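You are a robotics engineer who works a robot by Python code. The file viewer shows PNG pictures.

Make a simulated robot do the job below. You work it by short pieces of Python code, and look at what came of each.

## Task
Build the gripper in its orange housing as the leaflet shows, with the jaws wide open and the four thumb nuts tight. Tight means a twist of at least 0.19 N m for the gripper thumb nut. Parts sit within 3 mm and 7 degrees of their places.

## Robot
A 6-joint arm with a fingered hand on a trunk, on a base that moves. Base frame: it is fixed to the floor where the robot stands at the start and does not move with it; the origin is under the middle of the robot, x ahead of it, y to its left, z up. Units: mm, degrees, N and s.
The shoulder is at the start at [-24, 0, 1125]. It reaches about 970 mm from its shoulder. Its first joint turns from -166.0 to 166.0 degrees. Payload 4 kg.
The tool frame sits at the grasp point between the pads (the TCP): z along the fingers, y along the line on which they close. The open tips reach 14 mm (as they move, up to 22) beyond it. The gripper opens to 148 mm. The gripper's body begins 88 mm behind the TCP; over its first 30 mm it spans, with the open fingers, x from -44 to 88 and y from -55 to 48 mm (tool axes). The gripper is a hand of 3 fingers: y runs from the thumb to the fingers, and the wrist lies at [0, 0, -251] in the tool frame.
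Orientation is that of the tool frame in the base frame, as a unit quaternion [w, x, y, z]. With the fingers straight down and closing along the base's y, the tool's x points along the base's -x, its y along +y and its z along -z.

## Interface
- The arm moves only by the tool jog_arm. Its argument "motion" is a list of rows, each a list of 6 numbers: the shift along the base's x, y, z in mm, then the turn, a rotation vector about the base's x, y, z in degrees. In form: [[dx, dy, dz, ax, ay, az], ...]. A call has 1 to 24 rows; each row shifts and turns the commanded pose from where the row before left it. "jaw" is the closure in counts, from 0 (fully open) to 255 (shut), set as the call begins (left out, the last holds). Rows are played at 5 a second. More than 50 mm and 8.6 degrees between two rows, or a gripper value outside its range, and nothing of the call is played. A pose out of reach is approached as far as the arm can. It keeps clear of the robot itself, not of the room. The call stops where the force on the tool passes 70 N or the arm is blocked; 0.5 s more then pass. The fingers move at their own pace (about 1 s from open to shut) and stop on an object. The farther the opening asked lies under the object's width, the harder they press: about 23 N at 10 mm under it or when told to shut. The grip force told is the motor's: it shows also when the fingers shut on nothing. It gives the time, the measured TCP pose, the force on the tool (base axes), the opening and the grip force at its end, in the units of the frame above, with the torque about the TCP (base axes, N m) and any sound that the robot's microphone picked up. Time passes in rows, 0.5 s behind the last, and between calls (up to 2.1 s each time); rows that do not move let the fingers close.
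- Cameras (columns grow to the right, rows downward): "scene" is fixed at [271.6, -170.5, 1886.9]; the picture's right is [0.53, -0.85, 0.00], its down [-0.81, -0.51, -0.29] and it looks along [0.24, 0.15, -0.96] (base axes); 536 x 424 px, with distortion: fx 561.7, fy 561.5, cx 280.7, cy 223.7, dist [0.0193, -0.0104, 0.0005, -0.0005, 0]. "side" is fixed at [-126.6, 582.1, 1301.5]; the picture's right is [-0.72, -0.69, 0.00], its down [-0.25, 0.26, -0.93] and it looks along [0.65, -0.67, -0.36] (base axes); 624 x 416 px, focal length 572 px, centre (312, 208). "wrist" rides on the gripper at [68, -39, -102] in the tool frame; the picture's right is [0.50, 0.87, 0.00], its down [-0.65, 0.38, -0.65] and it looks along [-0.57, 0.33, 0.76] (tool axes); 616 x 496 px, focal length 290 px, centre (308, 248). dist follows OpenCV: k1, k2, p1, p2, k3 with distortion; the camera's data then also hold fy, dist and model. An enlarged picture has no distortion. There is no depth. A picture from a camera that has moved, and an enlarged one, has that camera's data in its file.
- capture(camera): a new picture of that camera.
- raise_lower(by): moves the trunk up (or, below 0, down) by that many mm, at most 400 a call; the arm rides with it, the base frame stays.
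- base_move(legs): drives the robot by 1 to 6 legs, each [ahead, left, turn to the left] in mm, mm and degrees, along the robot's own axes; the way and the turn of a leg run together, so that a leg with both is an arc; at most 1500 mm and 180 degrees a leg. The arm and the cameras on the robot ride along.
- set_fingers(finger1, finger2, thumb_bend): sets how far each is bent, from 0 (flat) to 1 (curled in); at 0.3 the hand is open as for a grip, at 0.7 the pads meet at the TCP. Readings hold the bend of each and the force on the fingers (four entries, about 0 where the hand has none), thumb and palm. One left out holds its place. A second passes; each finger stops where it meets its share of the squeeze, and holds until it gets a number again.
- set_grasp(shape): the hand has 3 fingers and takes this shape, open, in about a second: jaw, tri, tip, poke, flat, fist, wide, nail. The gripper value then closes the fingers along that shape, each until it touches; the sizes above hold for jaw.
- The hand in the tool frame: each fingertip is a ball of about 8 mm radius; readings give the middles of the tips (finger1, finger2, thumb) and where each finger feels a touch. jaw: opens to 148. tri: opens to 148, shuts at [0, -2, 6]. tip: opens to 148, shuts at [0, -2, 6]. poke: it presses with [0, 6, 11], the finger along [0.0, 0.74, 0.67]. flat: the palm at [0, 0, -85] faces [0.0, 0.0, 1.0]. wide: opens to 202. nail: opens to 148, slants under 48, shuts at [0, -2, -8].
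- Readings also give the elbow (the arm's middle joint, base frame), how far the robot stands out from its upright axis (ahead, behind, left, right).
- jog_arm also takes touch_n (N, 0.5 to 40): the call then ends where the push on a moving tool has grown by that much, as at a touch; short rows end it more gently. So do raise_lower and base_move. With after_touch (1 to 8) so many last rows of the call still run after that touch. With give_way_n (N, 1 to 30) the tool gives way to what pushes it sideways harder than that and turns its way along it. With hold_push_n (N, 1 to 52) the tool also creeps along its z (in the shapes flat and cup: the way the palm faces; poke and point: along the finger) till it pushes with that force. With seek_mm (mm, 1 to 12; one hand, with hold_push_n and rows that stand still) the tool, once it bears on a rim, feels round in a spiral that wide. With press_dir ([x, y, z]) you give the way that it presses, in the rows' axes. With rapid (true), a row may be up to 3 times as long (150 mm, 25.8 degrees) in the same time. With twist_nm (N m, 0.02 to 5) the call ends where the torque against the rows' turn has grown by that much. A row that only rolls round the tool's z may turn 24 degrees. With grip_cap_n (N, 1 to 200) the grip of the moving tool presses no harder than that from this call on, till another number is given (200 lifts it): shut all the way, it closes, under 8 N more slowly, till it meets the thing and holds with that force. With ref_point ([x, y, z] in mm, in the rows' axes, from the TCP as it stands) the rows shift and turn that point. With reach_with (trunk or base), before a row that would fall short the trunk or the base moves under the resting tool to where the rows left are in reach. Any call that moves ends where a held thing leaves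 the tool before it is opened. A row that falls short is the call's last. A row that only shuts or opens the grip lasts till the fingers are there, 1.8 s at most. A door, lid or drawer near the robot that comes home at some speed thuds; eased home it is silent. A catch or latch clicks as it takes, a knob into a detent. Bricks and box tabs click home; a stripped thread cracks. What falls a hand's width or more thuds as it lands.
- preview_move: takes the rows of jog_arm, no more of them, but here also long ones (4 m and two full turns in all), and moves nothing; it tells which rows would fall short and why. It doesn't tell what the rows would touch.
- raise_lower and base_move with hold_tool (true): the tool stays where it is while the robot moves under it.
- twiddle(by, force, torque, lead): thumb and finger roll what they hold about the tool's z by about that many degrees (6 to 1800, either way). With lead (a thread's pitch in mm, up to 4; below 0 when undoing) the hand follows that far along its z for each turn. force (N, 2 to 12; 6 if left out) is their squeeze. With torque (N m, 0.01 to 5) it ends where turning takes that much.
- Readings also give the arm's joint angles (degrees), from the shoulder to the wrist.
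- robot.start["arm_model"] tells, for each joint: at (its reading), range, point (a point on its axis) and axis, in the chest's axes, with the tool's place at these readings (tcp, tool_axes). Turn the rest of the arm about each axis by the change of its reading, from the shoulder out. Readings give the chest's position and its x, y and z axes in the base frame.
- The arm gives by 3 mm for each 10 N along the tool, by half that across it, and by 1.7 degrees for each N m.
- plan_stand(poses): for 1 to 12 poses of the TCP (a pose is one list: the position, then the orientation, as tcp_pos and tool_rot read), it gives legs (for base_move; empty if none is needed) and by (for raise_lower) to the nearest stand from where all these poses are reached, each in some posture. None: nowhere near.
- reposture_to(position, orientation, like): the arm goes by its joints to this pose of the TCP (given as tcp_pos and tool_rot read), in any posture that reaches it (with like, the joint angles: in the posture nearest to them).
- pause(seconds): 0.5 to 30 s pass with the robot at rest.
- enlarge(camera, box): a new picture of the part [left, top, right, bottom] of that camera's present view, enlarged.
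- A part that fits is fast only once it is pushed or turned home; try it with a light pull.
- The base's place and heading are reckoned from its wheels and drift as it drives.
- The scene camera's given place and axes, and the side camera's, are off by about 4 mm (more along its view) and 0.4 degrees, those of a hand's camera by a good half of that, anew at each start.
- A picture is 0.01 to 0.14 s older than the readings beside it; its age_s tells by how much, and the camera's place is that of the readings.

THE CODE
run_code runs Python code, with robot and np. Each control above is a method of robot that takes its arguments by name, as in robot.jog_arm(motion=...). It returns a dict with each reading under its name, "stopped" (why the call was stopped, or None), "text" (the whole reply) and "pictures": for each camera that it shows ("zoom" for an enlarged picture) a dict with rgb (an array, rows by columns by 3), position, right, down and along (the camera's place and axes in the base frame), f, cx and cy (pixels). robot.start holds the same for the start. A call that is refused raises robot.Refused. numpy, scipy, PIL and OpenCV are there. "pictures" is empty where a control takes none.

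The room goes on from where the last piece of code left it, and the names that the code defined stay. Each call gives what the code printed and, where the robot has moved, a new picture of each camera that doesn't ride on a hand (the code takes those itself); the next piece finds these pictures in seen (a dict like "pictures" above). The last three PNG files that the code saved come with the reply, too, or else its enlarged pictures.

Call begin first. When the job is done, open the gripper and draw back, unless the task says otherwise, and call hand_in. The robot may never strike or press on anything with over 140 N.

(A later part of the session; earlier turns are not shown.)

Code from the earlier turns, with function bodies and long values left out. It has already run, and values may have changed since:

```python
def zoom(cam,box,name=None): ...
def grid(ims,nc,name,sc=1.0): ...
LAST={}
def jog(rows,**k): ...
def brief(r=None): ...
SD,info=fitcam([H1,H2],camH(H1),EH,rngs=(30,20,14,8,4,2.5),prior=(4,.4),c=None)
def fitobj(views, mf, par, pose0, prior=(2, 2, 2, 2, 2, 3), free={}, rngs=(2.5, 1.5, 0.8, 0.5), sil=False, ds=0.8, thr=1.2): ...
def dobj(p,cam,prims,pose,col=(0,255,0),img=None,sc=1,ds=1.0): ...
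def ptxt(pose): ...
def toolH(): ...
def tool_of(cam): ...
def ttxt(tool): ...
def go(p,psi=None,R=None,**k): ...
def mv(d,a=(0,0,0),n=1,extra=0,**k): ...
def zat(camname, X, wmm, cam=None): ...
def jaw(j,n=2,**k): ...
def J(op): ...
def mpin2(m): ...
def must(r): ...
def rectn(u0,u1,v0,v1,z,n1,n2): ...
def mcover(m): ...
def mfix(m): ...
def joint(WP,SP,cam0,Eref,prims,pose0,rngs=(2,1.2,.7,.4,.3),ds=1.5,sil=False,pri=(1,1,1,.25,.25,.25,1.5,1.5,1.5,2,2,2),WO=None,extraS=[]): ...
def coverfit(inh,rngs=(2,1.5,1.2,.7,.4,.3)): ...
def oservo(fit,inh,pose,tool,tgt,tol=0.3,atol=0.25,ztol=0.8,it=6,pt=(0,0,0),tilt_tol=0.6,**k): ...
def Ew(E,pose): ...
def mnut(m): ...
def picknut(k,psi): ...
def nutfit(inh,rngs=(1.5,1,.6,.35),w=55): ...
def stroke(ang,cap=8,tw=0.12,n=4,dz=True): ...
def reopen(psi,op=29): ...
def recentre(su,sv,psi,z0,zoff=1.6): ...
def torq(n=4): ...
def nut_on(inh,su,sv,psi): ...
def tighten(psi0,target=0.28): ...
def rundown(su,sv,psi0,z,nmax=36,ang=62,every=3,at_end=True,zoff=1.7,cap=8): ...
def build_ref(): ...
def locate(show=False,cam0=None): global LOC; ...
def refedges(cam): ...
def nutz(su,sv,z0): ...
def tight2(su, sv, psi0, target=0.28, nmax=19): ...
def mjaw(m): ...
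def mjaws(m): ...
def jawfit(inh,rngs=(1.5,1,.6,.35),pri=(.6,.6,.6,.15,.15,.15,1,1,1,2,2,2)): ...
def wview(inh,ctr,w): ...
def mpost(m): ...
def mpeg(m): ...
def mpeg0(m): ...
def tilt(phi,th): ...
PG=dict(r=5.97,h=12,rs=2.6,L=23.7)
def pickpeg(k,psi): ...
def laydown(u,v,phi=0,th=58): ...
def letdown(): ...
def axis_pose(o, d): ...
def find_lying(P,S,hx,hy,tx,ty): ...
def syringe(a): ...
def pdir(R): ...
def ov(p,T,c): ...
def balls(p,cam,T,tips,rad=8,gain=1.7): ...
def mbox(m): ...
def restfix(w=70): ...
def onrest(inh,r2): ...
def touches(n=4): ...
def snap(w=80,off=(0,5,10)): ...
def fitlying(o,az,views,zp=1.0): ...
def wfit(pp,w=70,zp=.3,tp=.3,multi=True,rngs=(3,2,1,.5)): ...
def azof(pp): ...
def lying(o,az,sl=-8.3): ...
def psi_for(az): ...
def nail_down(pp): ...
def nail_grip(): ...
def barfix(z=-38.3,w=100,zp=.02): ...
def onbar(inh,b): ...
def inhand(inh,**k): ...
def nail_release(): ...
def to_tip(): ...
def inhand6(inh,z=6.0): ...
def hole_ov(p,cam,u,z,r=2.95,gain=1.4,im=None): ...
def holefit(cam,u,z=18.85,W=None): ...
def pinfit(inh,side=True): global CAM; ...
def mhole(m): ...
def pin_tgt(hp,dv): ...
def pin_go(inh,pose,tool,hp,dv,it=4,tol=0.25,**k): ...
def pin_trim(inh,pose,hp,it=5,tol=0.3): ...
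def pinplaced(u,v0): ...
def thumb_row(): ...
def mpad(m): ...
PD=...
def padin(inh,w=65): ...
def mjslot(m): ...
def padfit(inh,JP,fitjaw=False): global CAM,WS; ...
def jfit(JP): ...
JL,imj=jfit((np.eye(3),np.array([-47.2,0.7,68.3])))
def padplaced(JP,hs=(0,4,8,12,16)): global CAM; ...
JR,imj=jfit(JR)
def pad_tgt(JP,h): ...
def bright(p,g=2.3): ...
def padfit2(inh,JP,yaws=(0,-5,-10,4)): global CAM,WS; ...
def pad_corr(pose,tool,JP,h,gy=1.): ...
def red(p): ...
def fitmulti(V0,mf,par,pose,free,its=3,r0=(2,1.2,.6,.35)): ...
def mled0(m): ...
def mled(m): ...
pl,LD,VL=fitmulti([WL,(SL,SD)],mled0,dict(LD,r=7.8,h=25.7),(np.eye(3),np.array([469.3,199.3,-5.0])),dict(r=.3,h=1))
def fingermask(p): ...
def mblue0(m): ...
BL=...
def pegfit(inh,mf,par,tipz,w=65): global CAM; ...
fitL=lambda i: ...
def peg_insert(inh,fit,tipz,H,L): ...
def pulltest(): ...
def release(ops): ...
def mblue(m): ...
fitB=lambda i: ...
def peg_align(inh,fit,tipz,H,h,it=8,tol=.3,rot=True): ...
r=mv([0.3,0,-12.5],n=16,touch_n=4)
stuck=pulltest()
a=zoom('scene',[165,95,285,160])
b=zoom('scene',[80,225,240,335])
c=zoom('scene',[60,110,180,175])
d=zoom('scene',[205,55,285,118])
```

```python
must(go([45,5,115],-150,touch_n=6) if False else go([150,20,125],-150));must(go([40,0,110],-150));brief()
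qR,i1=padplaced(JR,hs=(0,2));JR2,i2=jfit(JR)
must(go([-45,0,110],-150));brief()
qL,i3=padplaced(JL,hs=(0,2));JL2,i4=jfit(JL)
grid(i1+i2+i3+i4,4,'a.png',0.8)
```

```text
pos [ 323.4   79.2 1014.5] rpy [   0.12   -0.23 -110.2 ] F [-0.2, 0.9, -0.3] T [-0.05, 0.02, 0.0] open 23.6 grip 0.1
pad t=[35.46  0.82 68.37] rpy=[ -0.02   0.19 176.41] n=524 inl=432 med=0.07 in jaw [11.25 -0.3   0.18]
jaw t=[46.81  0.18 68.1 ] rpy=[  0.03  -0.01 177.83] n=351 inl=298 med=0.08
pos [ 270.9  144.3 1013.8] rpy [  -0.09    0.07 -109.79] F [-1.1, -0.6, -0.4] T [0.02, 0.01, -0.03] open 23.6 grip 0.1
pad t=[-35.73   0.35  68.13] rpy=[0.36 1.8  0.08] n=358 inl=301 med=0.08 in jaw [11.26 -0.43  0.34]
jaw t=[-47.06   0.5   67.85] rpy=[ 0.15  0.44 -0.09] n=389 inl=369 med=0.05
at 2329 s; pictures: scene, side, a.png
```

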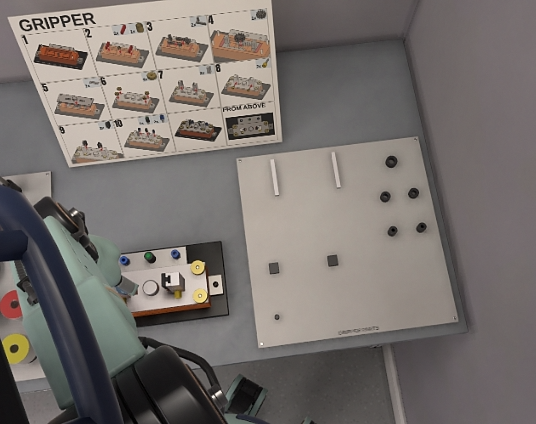

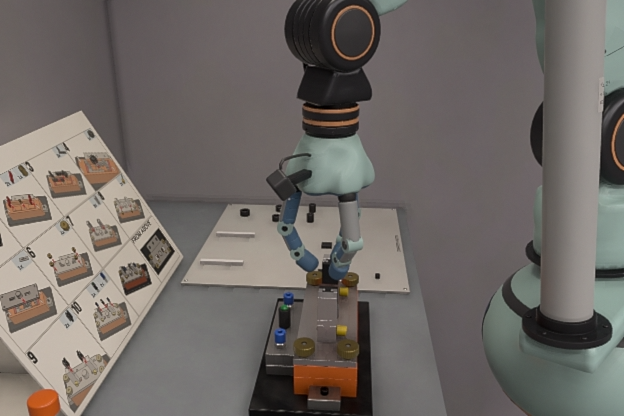

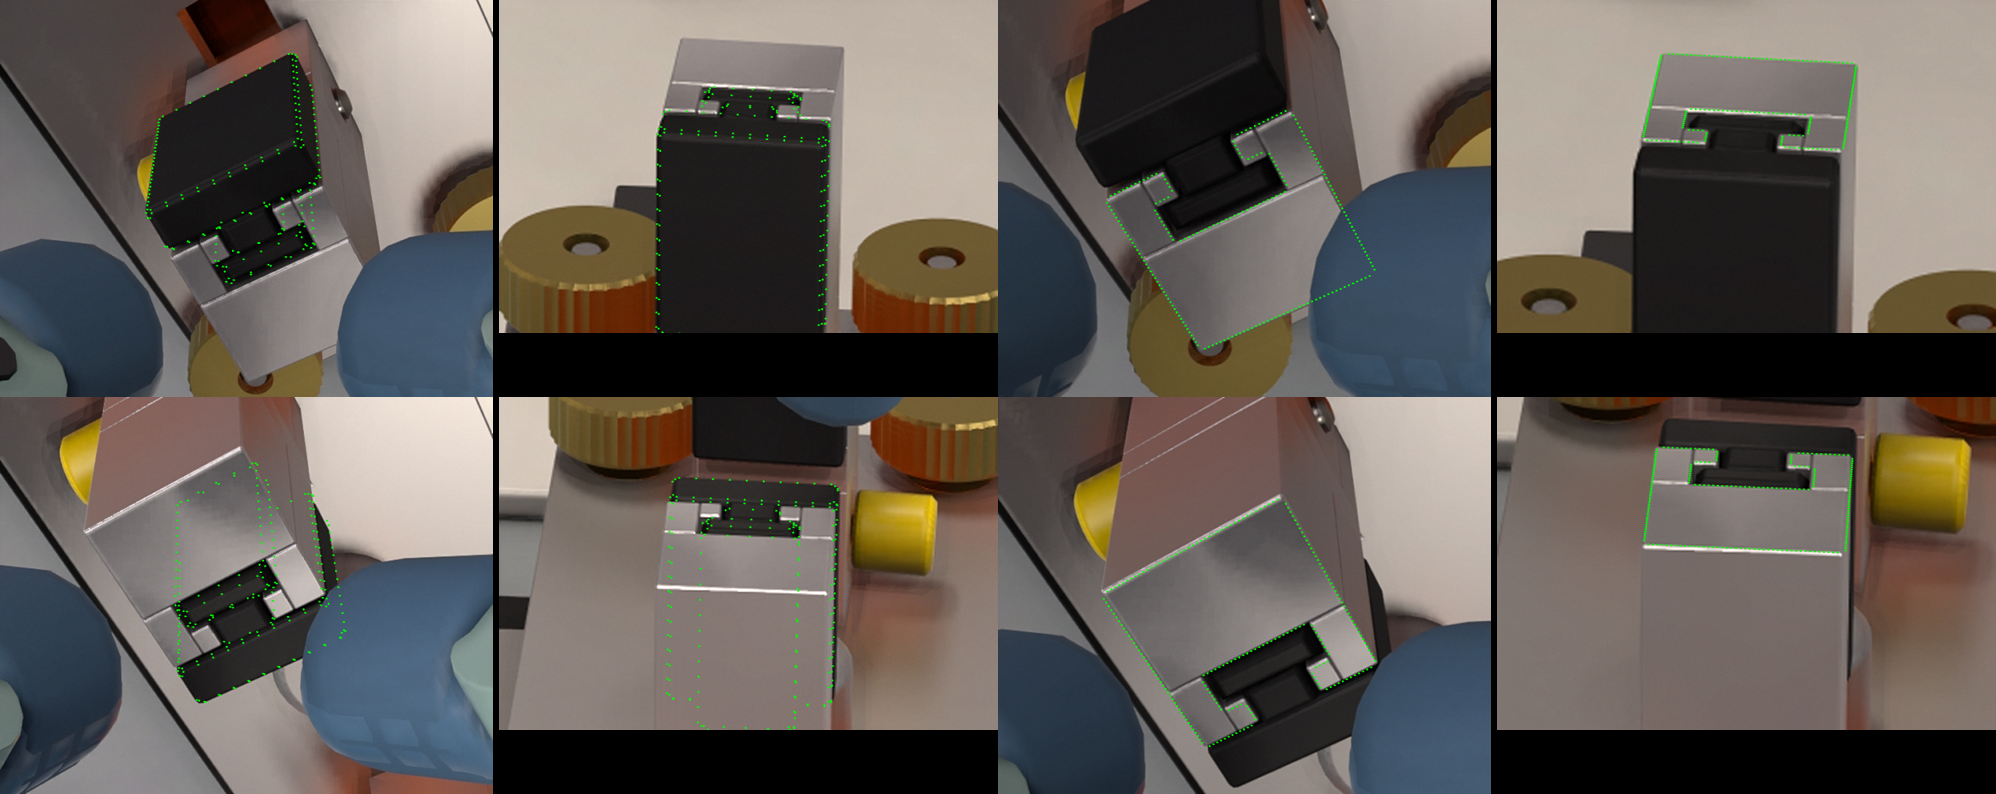

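```python
jaw(255,5,grip_cap_n=12)
go([22.5,0.8,110],-120);must(go([22.5,0.8,88],-120,touch_n=3));brief()
cam=locate();print(ttxt(tool_of(cam)))
r=mv([0,0,-9],n=9,touch_n=2);brief();print(ttxt(toolH()),r['touch'])
a=zat('side',[30,0,70],80);b=zat('wrist',[30,0,68],70);grid([bright(a,1.4),bright(b,1.4)],2,'a.png')
```

```text
pos [313.7  94.5 991.1] rpy [  0.07  -0.09 -80.1 ] F [0.1, -0.6, -0.1] T [-0.04, -0.01, -0.03] open 0.1 grip 11.8
tool [21.23  0.85 87.88] tilt [0.08 0.18] psi -119.87
pos [312.8  94.8 983.9] rpy [  0.07  -0.09 -80.1 ] F [0.1, 0.2, 1.2] T [-0.02, 0.01, -0.01] open 0.1 grip 11.9 STOP:stopped in row 9: the force on the tool changed by as much as was asked; the commanded pose now lies on the row's line, as far along as the tool got
Traceback (most recent call last):
  File "code230", line 4, in <module>
    r=mv([0,0,-9],n=9,touch_n=2);brief();print(ttxt(toolH()),r['touch'])
                                                             ~^^^^^^^^^
KeyError: 'touch'
at 2337 s; pictures: scene, side, 5270_zoom.png, 5271_zoom.png, 5272_zoom.png
```

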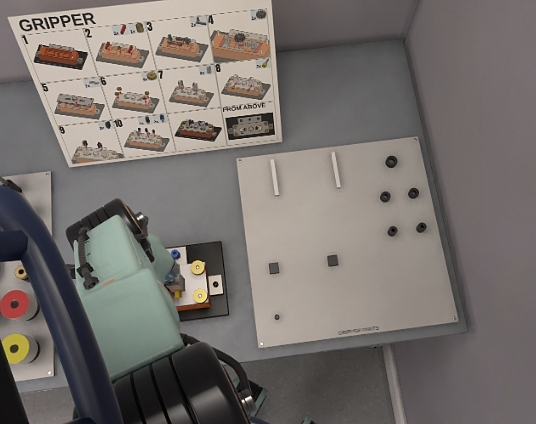

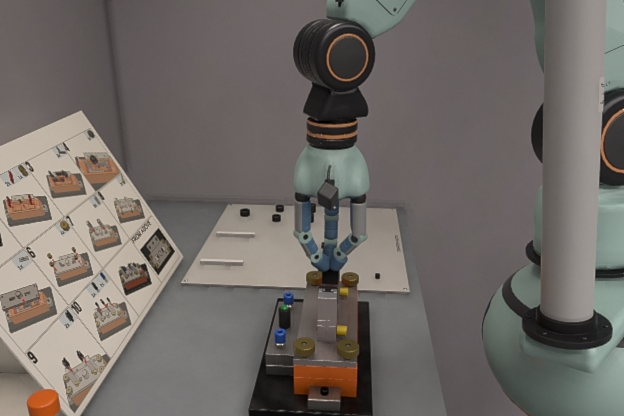

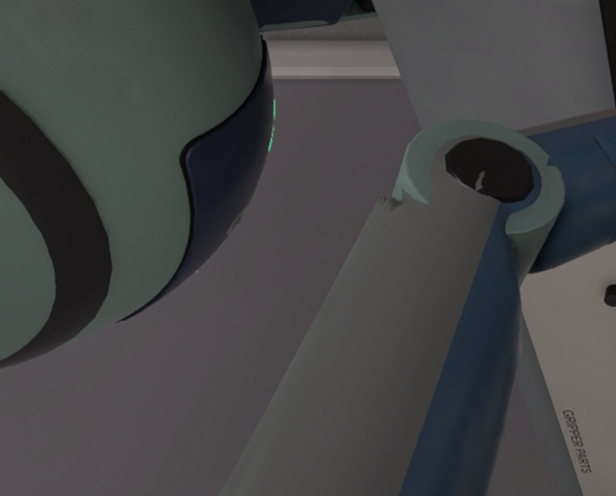

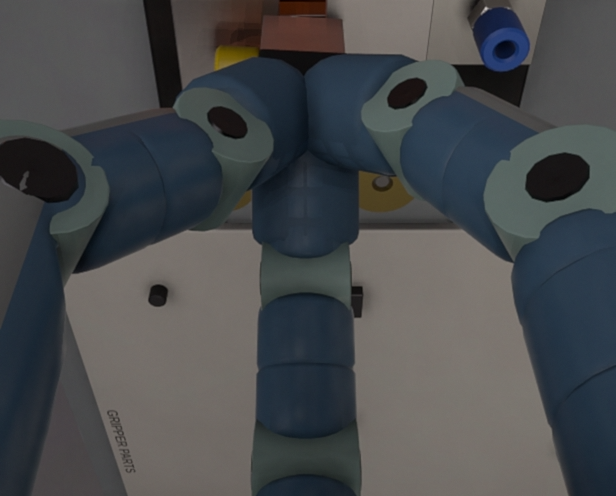

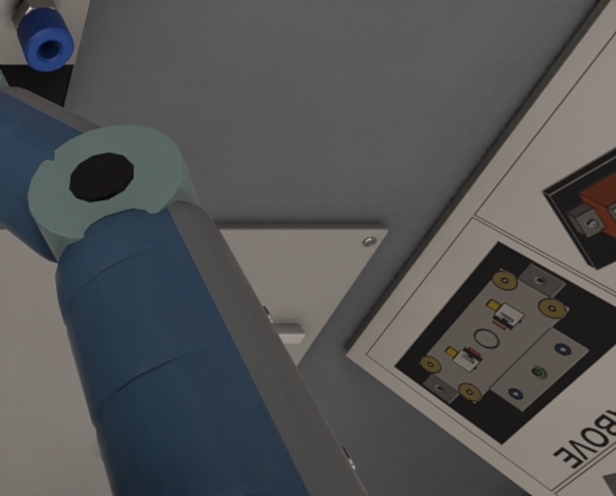

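```python
print(ttxt(toolH()),LAST['text'])
r=mv([0,0,-4],n=8,touch_n=5);brief();print(ttxt(toolH()))
r=robot.pause(seconds=0.6);print(r['mean force'],r.get('touch'),r.get('heard'))
mv([0,0,8],n=2);mv([0,0,12]);brief()
go([-22.5,0.4,100],-60);must(go([-22.5,0.4,86],-60,touch_n=3));brief()
cam=locate();print(ttxt(tool_of(cam)))
r=mv([0,0,-8],n=8,touch_n=2);brief();print(ttxt(toolH()),r.get('touch'))
a=zat('side',[-30,0,70],80);b=zat('wrist',[-30,0,68],70);grid([bright(a,1.4),bright(b,1.4)],2,'a.png')
```

```text
tool [20.94  1.18 80.21] tilt [0.07 0.05] psi -119.94 time: 2336.8
tcp_pos: [312.8, 94.8, 983.9]
tool_rot: [0.001, 0.643, 0.765, 0.0]
contact_force: [0.1, 0.2, 1.2]
ft_torque: [-0.02, 0.01, -0.01]
opening: 0.1
grip_force: 11.9
shape: tip
bend: [0.7, 0.71, 0.7]
finger forces: [0.0, 0.0, 0.1, 0.0, 0.0, 0.0]
fingertips: [[6.2, 3.3, 6.0], [-4.5, 2.3, 6.1], [-0.1, -5.9, 5.6]]
joint angles: [-58.6, 7.5, 0.0, 130.8, -10.6, 38.2, 56.7]
elbow: [209.5, -125.5, 1482.9]
joints allow a turn about the tool's z of: [110.0, -230.0]
trunk travel left (down, up): [-275.0, 42.0]
robot x, y, heading: [140.9, -201.4, -0.2]
stands out: [260.0, 278.0, 381.0, 260.0]
chest position: [85.8, -199.2, 1129.4]
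chest axes: [[0.9912, -0.0031, -0.1322], [0.0032, 1.0, 0.0], [0.1322, -0.0004, 0.9912]]
stopped in row 9: the force on the tool changed by as much as was asked; the commanded pose now lies on the row's line, as far along as the tool got
pos [312.6  94.9 983.7] rpy [  0.07  -0.09 -80.1 ] F [0.2, 1.1, 1.7] T [-0.04, 0.02, 0.04] open 0.1 grip 12.0 STOP:stopped in row 6: the force on the tool changed by as much as was asked; the commanded pose now lies on the row's line, as far along as the tool got
tool [20.74  1.09 80.01] tilt [0.07 0.05] psi -119.94
[-0.12, 0.37, 1.42] None None
pos [ 312.3   95.1 1003.6] rpy [  0.09   0.07 -80.1 ] F [0.3, -0.7, -0.1] T [0.0, -0.03, -0.01] open 0.1 grip 11.8
pos [284.7 127.5 989.2] rpy [ -0.03  -0.47 -20.28] F [0.3, -0.6, -0.8] T [0.02, -0.01, -0.01] open 0.1 grip 12.1
tool [-22.21  -0.1   86.07] tilt [0.5  0.11] psi -60.19
pos [283.7 127.3 984.1] rpy [ -0.03  -0.47 -20.28] F [-0.2, -0.9, 0.5] T [-0.01, 0.02, -0.03] open 0.1 grip 11.8 STOP:stopped in row 8: the force on the tool changed by as much as was asked; the commanded pose now lies on the row's line, as far along as the tool got
tool [-22.66  -0.34  80.43] tilt [ 0.44 -0.03] psi -60.12 None
at 2346 s; pictures: scene, side, a.png
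```

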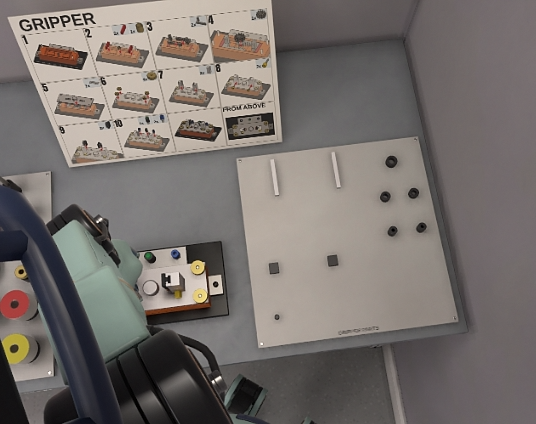

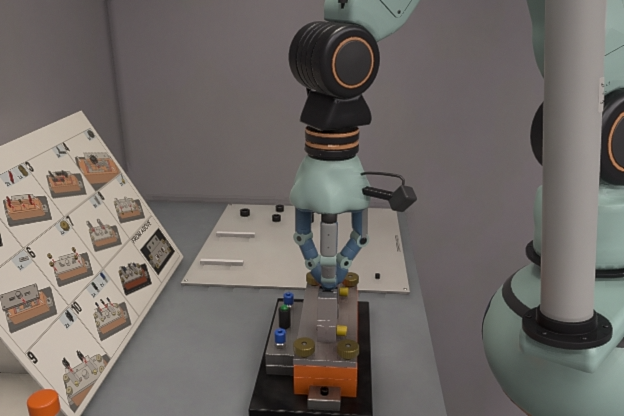

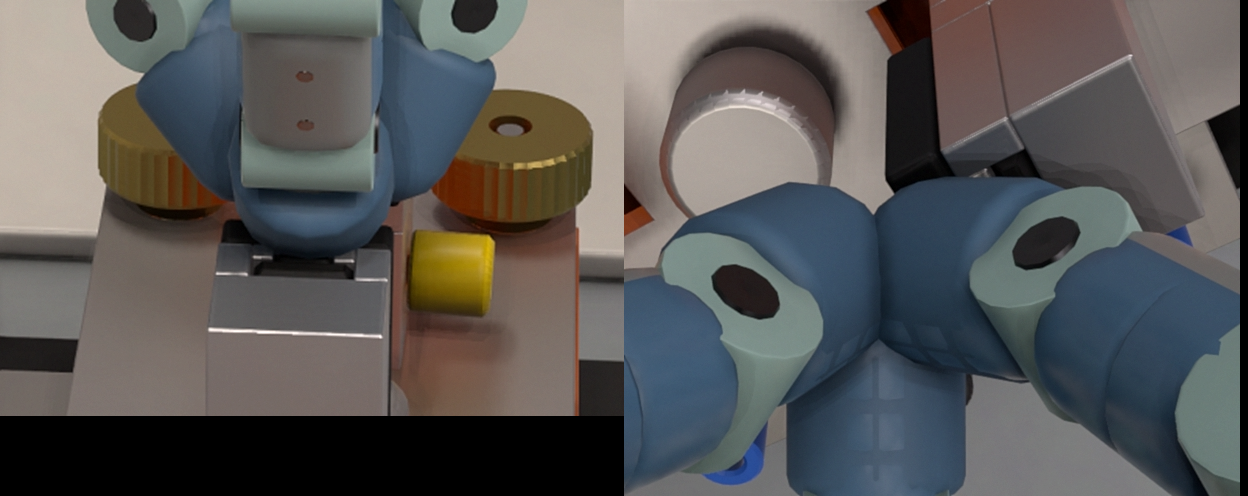

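```python
r=mv([0,0,-4],n=8,touch_n=6);brief();print(ttxt(toolH()))
mv([0,0,8],n=2);brief()
go([0,0,90],-60);must(go([0,0,70],-60,touch_n=3));brief()
cam=locate();print(ttxt(tool_of(cam)))
a=zat('side',[0,0,70],120);b=robot.capture(camera='wrist')['pictures']['wrist'];grid([bright(a,1.4),bright(b,1.4)],2,'a.png')
```

```text
pos [283.8 127.7 983.8] rpy [ -0.25   0.07 -20.28] F [0.7, -0.6, 1.9] T [-0.02, -0.02, 0.04] open 0.1 grip 11.8 STOP:stopped in row 8: the force on the tool changed by as much as was asked; the commanded pose now lies on the row's line, as far along as the tool got
tool [-22.9   -0.01  80.13] tilt [-0.1  -0.24] psi -60.12
pos [282.2 127.5 990.4] rpy [ -0.25   0.07 -20.28] F [0.4, 0.5, 0.1] T [-0.01, 0.0, 0.01] open 0.1 grip 12.6
pos [298.8 111.1 972.5] rpy [ -0.43  -0.19 -20.28] F [0.1, 0.0, 0.2] T [-0.02, -0.02, -0.01] open 0.1 grip 11.8
tool [-0.99  0.4  69.03] tilt [ 0.32 -0.35] psi -60.20
at 2351 s; pictures: scene, side, a.png
```

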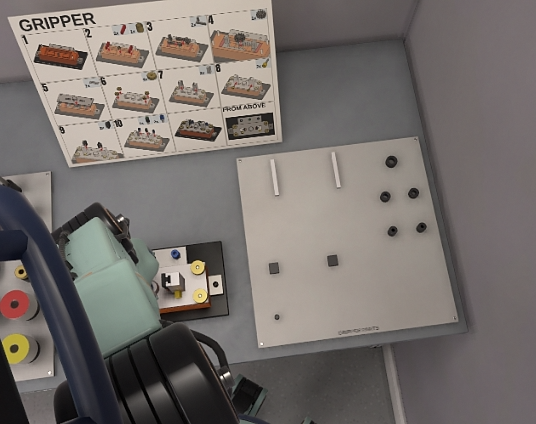

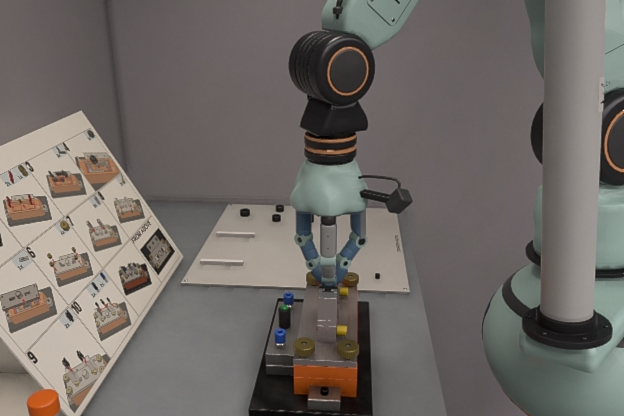

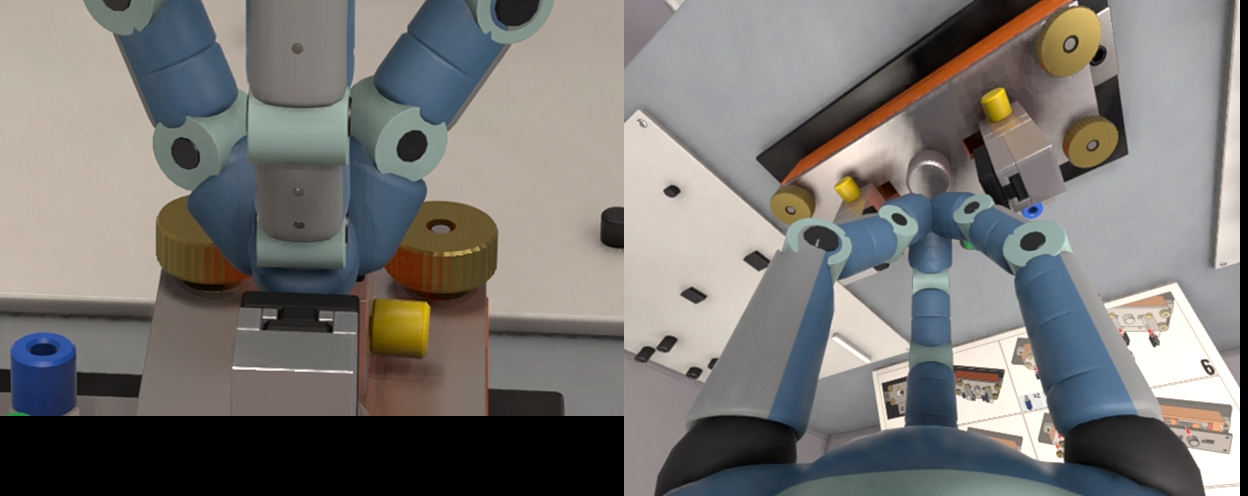

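```python
r=mv([22,0,0],n=22,touch_n=3);brief();print(ttxt(toolH()))
r=mv([3,0,0],n=6,touch_n=3);brief();print(ttxt(toolH()))
a=zat('side',[30,0,65],90);b=zat('wrist',[35,0,65],80)
mv([-toolH()[1][0],0,0],n=3);mv([0,0,20]);go([0,0.3,90],-120);must(go([0,0.3,70],-120,touch_n=3))
r=mv([-22,0,0],n=22,touch_n=3);brief();print(ttxt(toolH()))
r=mv([-3,0,0],n=6,touch_n=3);brief();print(ttxt(toolH()))
c=zat('side',[-30,0,65],90);d=zat('wrist',[-35,0,65],80)
mv([-toolH()[1][0],0,0],n=3);mv([0,0,45],n=2);brief()
grid([bright(x,1.4) for x in(a,b,c,d)],2,'a.png')
```

```text
pos [310.4  96.  973.8] rpy [ -0.32  -0.17 -20.28] F [-0.5, 1.4, 2.0] T [-0.01, -0.04, 0.01] open 0.1 grip 12.7 STOP:stopped in row 22: the force on the tool changed by as much as was asked; the commanded pose now lies on the row's line, as far along as the tool got
tool [18.48  0.1  70.11] tilt [ 0.14 -0.32] psi -60.12
pos [310.8  95.5 974.1] rpy [ -0.32  -0.17 -20.28] F [-0.4, 1.1, 0.8] T [-0.01, 0.0, 0.03] open 0.1 grip 12.4 STOP:stopped in row 4: the force on the tool changed by as much as was asked; the commanded pose now lies on the row's line, as far along as the tool got
tool [19.12  0.09 70.41] tilt [ 0.14 -0.32] psi -60.12
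pos [288.4 125.6 974.5] rpy [  0.34   0.13 -80.02] F [0.4, -0.5, 0.9] T [-0.01, 0.0, -0.04] open 0.1 grip 12.1 STOP:stopped in row 22: the force on the tool changed by as much as was asked; the commanded pose now lies on the row's line, as far along as the tool got
tool [-18.35   2.18  70.83] tilt [-0.15  0.31] psi -119.87
pos [288.2 125.9 974.5] rpy [  0.34   0.13 -80.02] F [1.6, -1.4, 1.6] T [0.01, -0.02, -0.01] open 0.1 grip 11.9 STOP:stopped in row 5: the force on the tool changed by as much as was asked; the commanded pose now lies on the row's line, as far along as the tool got
tool [-18.7    2.22  70.83] tilt [-0.15  0.31] psi -119.87
pos [ 298.1  113.6 1017.4] rpy [  0.35   0.29 -80.02] F [-0.3, 0.3, -0.6] T [-0.04, 0.03, -0.02] open 0.1 grip 11.9
at 2371 s; pictures: scene, side, a.png
```

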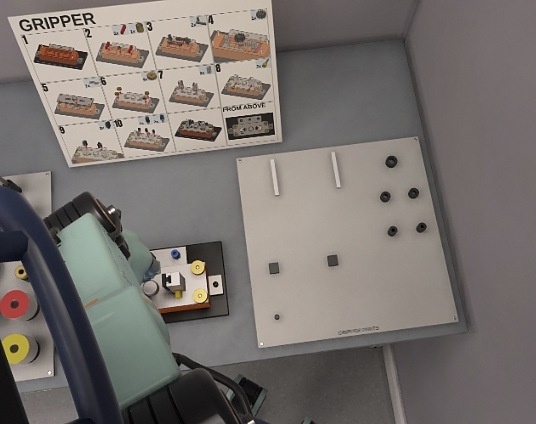

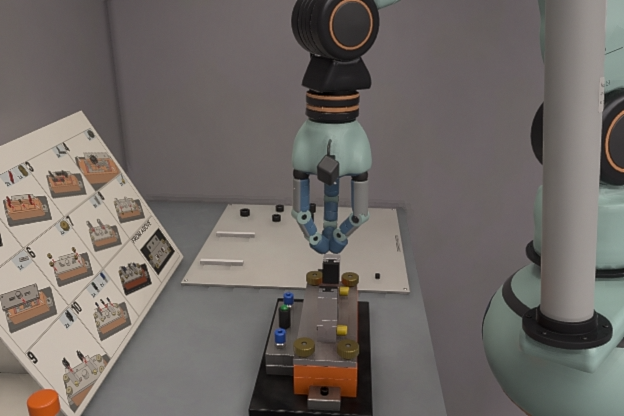

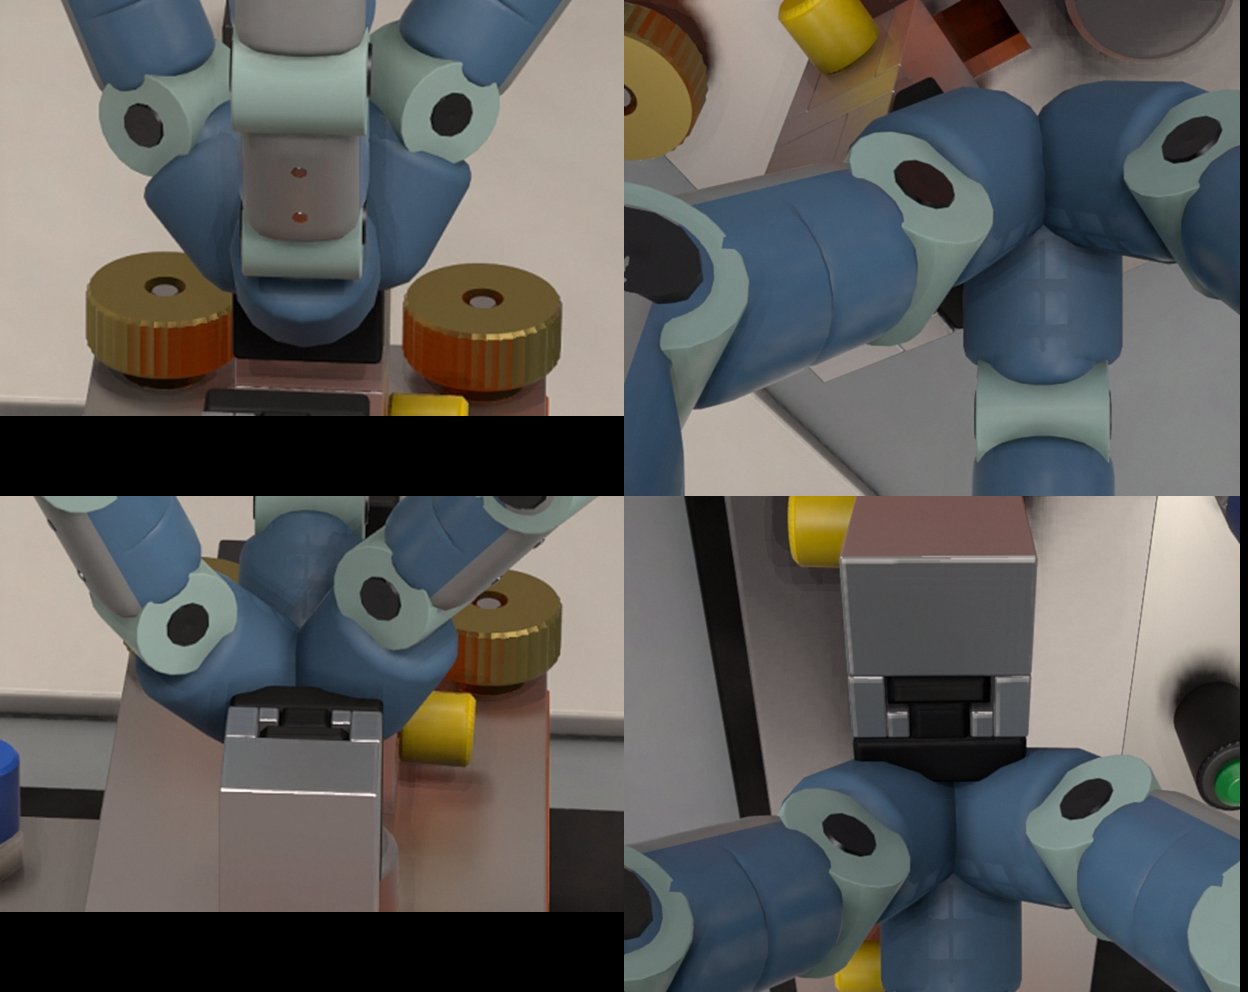

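```python
jaw(J(40),4,grip_cap_n=200)
must(go([-45,0,112],-150))
qL,i3=padplaced(JL,hs=(0,));JL2,i4=jfit(JL)
must(go([42,0,112],-150))
qR,i1=padplaced(JR,hs=(0,));JR2,i2=jfit(JR)
must(go([47,-30,112],-60));pR,i5=pinplaced(47.3,-23)
must(go([-47,-30,112],-60));pL,i6=pinplaced(-47.3,-23)
grid(i4+i2+i5+i6,4,'a.png',0.8)
```

```text
pad t=[-35.33   0.31  68.06] rpy=[0.25 2.17 1.06] n=388 inl=357 med=0.06 in jaw [11.66 -0.46  0.27]
jaw t=[-47.29   0.31  68.13] rpy=[0.23 0.24 0.84] n=395 inl=367 med=0.05
pad t=[35.83  0.3  68.52] rpy=[  0.03   1.08 178.57] n=533 inl=473 med=0.05 in jaw [10.88  0.22  0.33]
jaw t=[47.8  -0.18 67.93] rpy=[ -0.16   0.26 178.85] n=379 inl=347 med=0.06
tool [ 47.54 -28.68 111.3 ] tilt [-0.14  0.07] psi -60.23 | head end [ 47.47 -23.32  18.22] az 88.7 slope 1.0 n=348 inl=296 med=0.08 gap 0.42111312097664033
tool [-46.7  -30.79 111.31] tilt [-0.06 -0.06] psi -59.72 | head end [-47.47 -22.75  17.98] az 88.9 slope 1.0 n=337 inl=288 med=0.08 gap -0.1467064567724652
at 2380 s; pictures: scene, side, a.png
```

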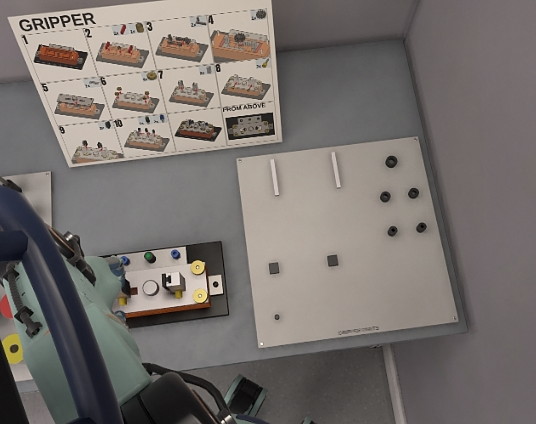

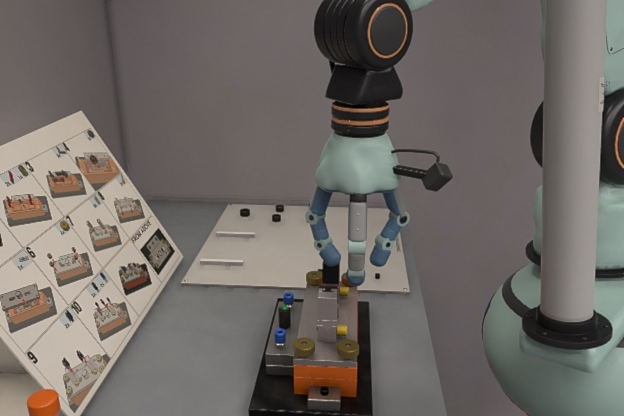

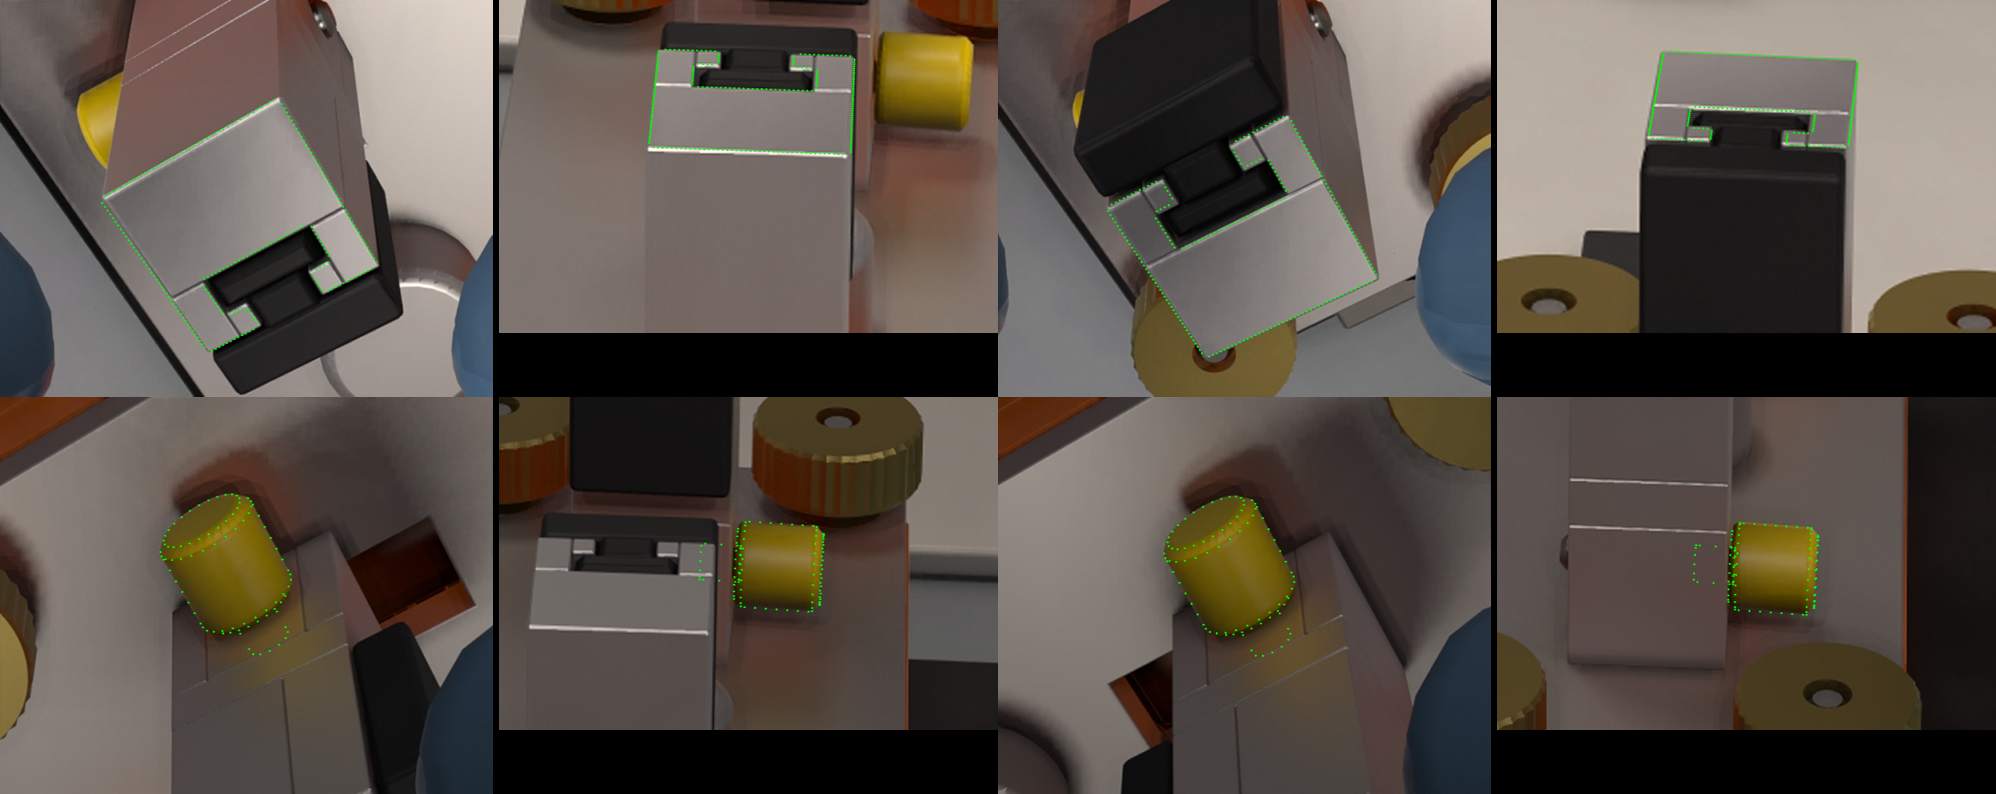

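```python
ims=[]
for u,mf,par,z in[(-45,mblue0,BL,10.8),(0,mled0,LD,15.7),(45,mblue0,BL,10.8)]:
    must(go([u*1.0,62,112],-150)) if u==-45 else None
    must(go([u*1.0,66,85],-150,touch_n=4))
    cam=locate();X=[u,58,z-8];W=zat('wrist',X,55,cam);S=zat('side',X,55)
    q,_,info=fitobj([(W,cam),(S,SD)],mf,par,(np.eye(3),np.array([u,58,z])),prior=(1,1,1.5,1.5,1.5,.01),sil=True,rngs=(2,1.2,.6,.35),ds=.5)
    print(u,ptxt(q),info);ims+=[dobj(bright(W,1.4),cam,mf(par),q,ds=2),dobj(bright(S,1.4),SD,mf(par),q,ds=2)]
mv([0,0,45],n=2);go([150,40,130],-150)
grid(ims,2,'a.png',0.8)
grid([bright(zat('side',[u,v,15],40),1.5) for u in(-84,84) for v in(25,-25)],2,'b.png',0.8)
```

```text
-45 t=[-44.87  57.97  11.56] rpy=[0.06 0.46 0.  ] n=252 inl=247 med=0.03
0 t=[ 0.23 57.95 16.6 ] rpy=[0.22 1.28 0.  ] n=482 inl=424 med=0.08
45 t=[45.13 57.92 11.58] rpy=[0.14 0.91 0.  ] n=238 inl=229 med=0.04
at 2392 s; pictures: scene, side, a.png, b.png
```

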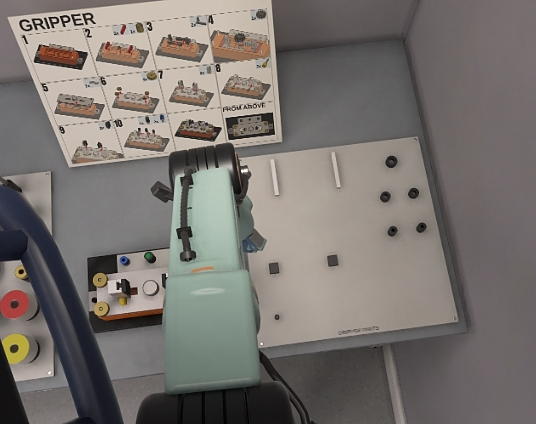

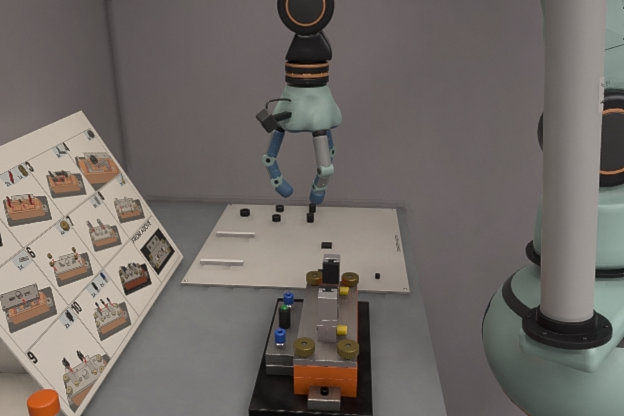

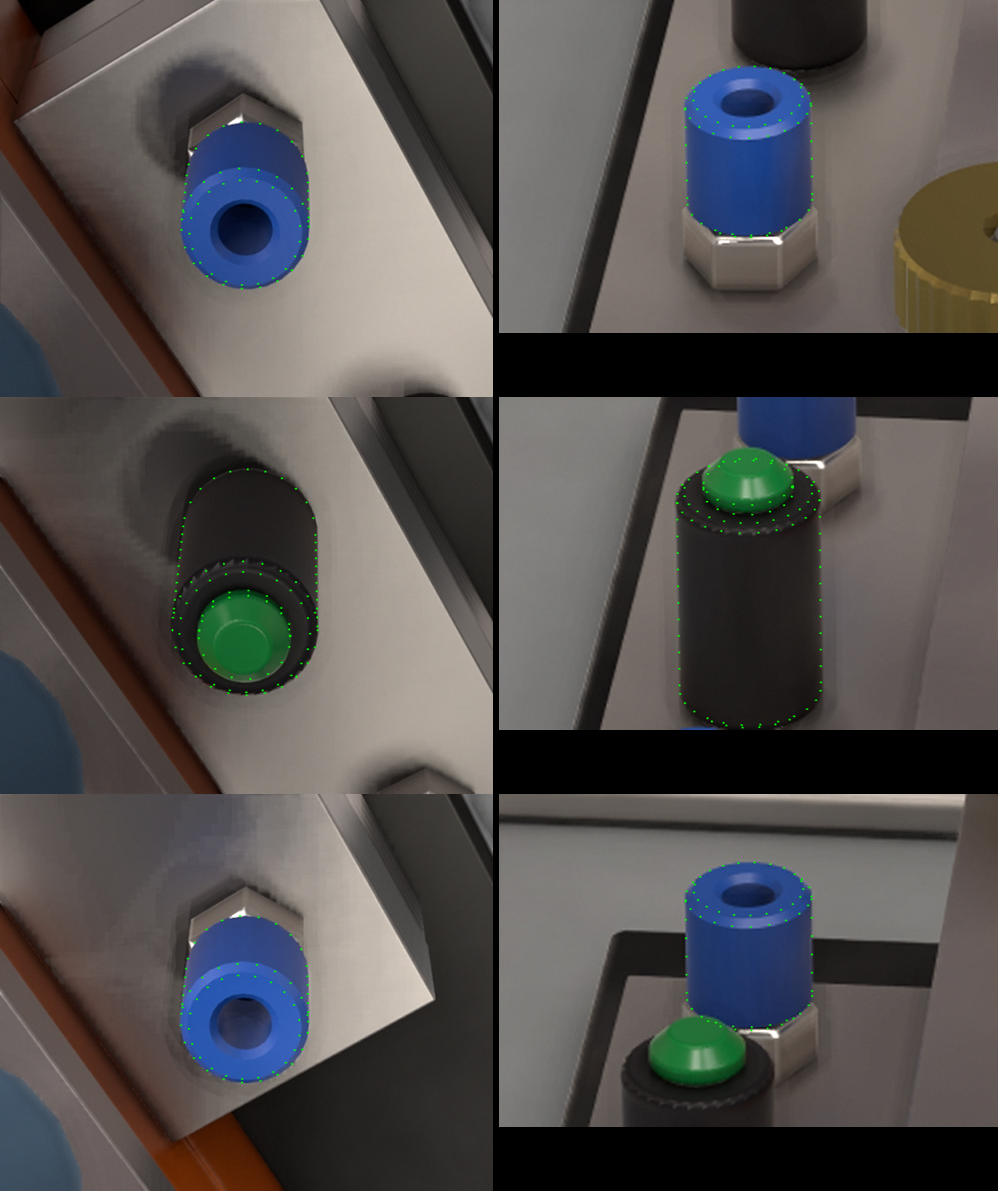

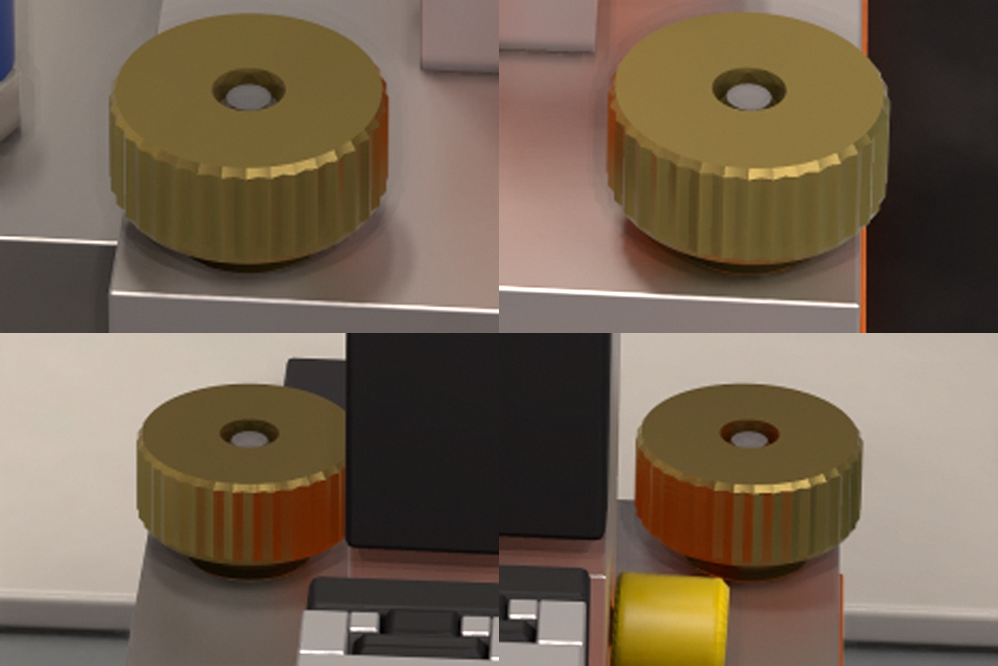

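```python
jaw(J(30),3,grip_cap_n=200)
go([90,32,120],-70);must(go([86,27,60],-70,touch_n=3));must(go([84,25,40],-70,touch_n=3));brief()
cam=locate();print(ttxt(tool_of(cam)))
a=zat('side',[84,25,35],130);b=robot.capture(camera='wrist')['pictures']['wrist'];grid([bright(a,1.4),bright(b,1.4)],2,'a.png')
```

```text
pos [372.   60.5 943.8] rpy [ -0.11  -0.03 -30.49] F [0.7, -0.4, -0.1] T [-0.02, 0.01, -0.03] open 30.8 grip 0.1
tool [85.96 24.79 41.06] tilt [-0.03 -0.01] psi -70.26
at 2400 s; pictures: scene, side, a.png
```

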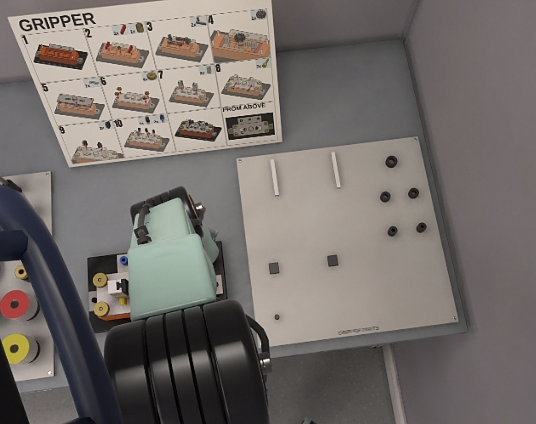

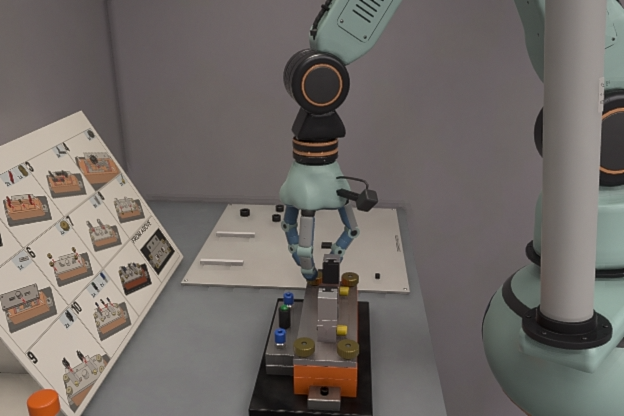

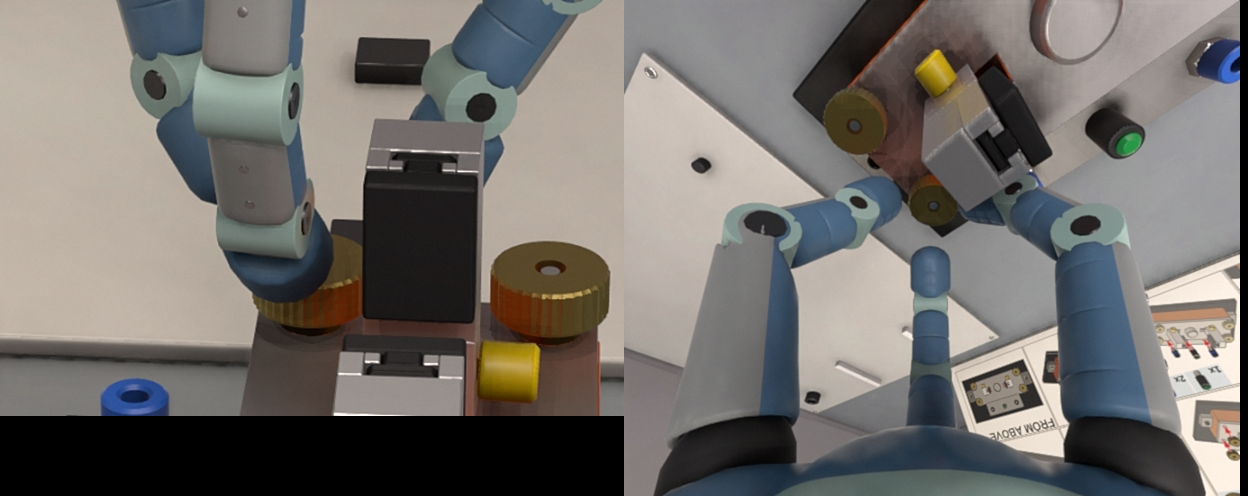

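```python
must(mv([-1.7,0.2,-4],n=2,touch_n=3));cam=locate();t=tool_of(cam);print(ttxt(t))
must(mv([84-t[1][0],25-t[1][1],24.8-t[1][2]],n=5,touch_n=3));brief()
cam=locate();t=tool_of(cam);print(ttxt(t))
e=np.array([84,25,24.8])-t[1]
if np.abs(e).max()>0.6: mv(e*0.8,touch_n=4);cam=locate();t=tool_of(cam);print(ttxt(t))
A=zat('side',[84,25,18],40);B=zat('wrist',[84,25,20],60)
grid([bright(A,1.4),bright(B,1.4)],2,'a.png')
if np.abs(np.array([84,25,24.8])-t[1]).max()<1.3:
    jaw(255,1,grip_cap_n=200);jog([[0]*6]*10);brief();best=0;log=[round(torq(2),2)]
    for k in range(10):
        r=mv([0,0,0],[0,0,-2.5],n=1);T=(r['ft_torque'][2]+2*torq(2))/3;best=max(best,T);log.append(round(T,2))
        if r.get('heard'): print(r['heard'])
        if T>0.25 or T<best-0.06 or r['stopped']: break
    print(log,LAST['grip_force'],LAST['mean force'],ttxt(toolH()))
    jaw(J(31),3);brief()
    A2=zat('side',[84,25,18],40);B2=zat('wrist',[84,25,20],60)
    grid([bright(x,1.4) for x in(A,B,A2,B2)],2,'a.png')
```

```text
tool [84.38 24.77 37.8 ] tilt [-0.03  0.01] psi -70.25
pos [371.7  61.1 928.1] rpy [ -0.11  -0.03 -30.49] F [0.8, 0.0, 0.3] T [-0.03, -0.04, 0.02] open 30.8 grip 0.1
tool [84.3  25.31 24.63] tilt [-0.08  0.02] psi -70.23
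pos [371.3  61.8 926.8] rpy [ -0.11  -0.03 -30.49] F [0.1, -1.4, 0.0] T [0.0, 0.02, 0.02] open 21.5 grip 23.0
[0.01, 0.07, 0.12, 0.23, 0.27] 23.3 [1.45, -2.59, -0.09] tool [83.87 24.95 23.17] tilt [ 0.3  -0.25] psi -79.61
pos [371.7  62.2 927.8] rpy [ -0.18  -0.19 -40.24] F [0.5, 0.6, 0.0] T [0.04, 0.02, -0.02] open 32.4 grip 0.2
at 2413 s; pictures: scene, side, a.png
```

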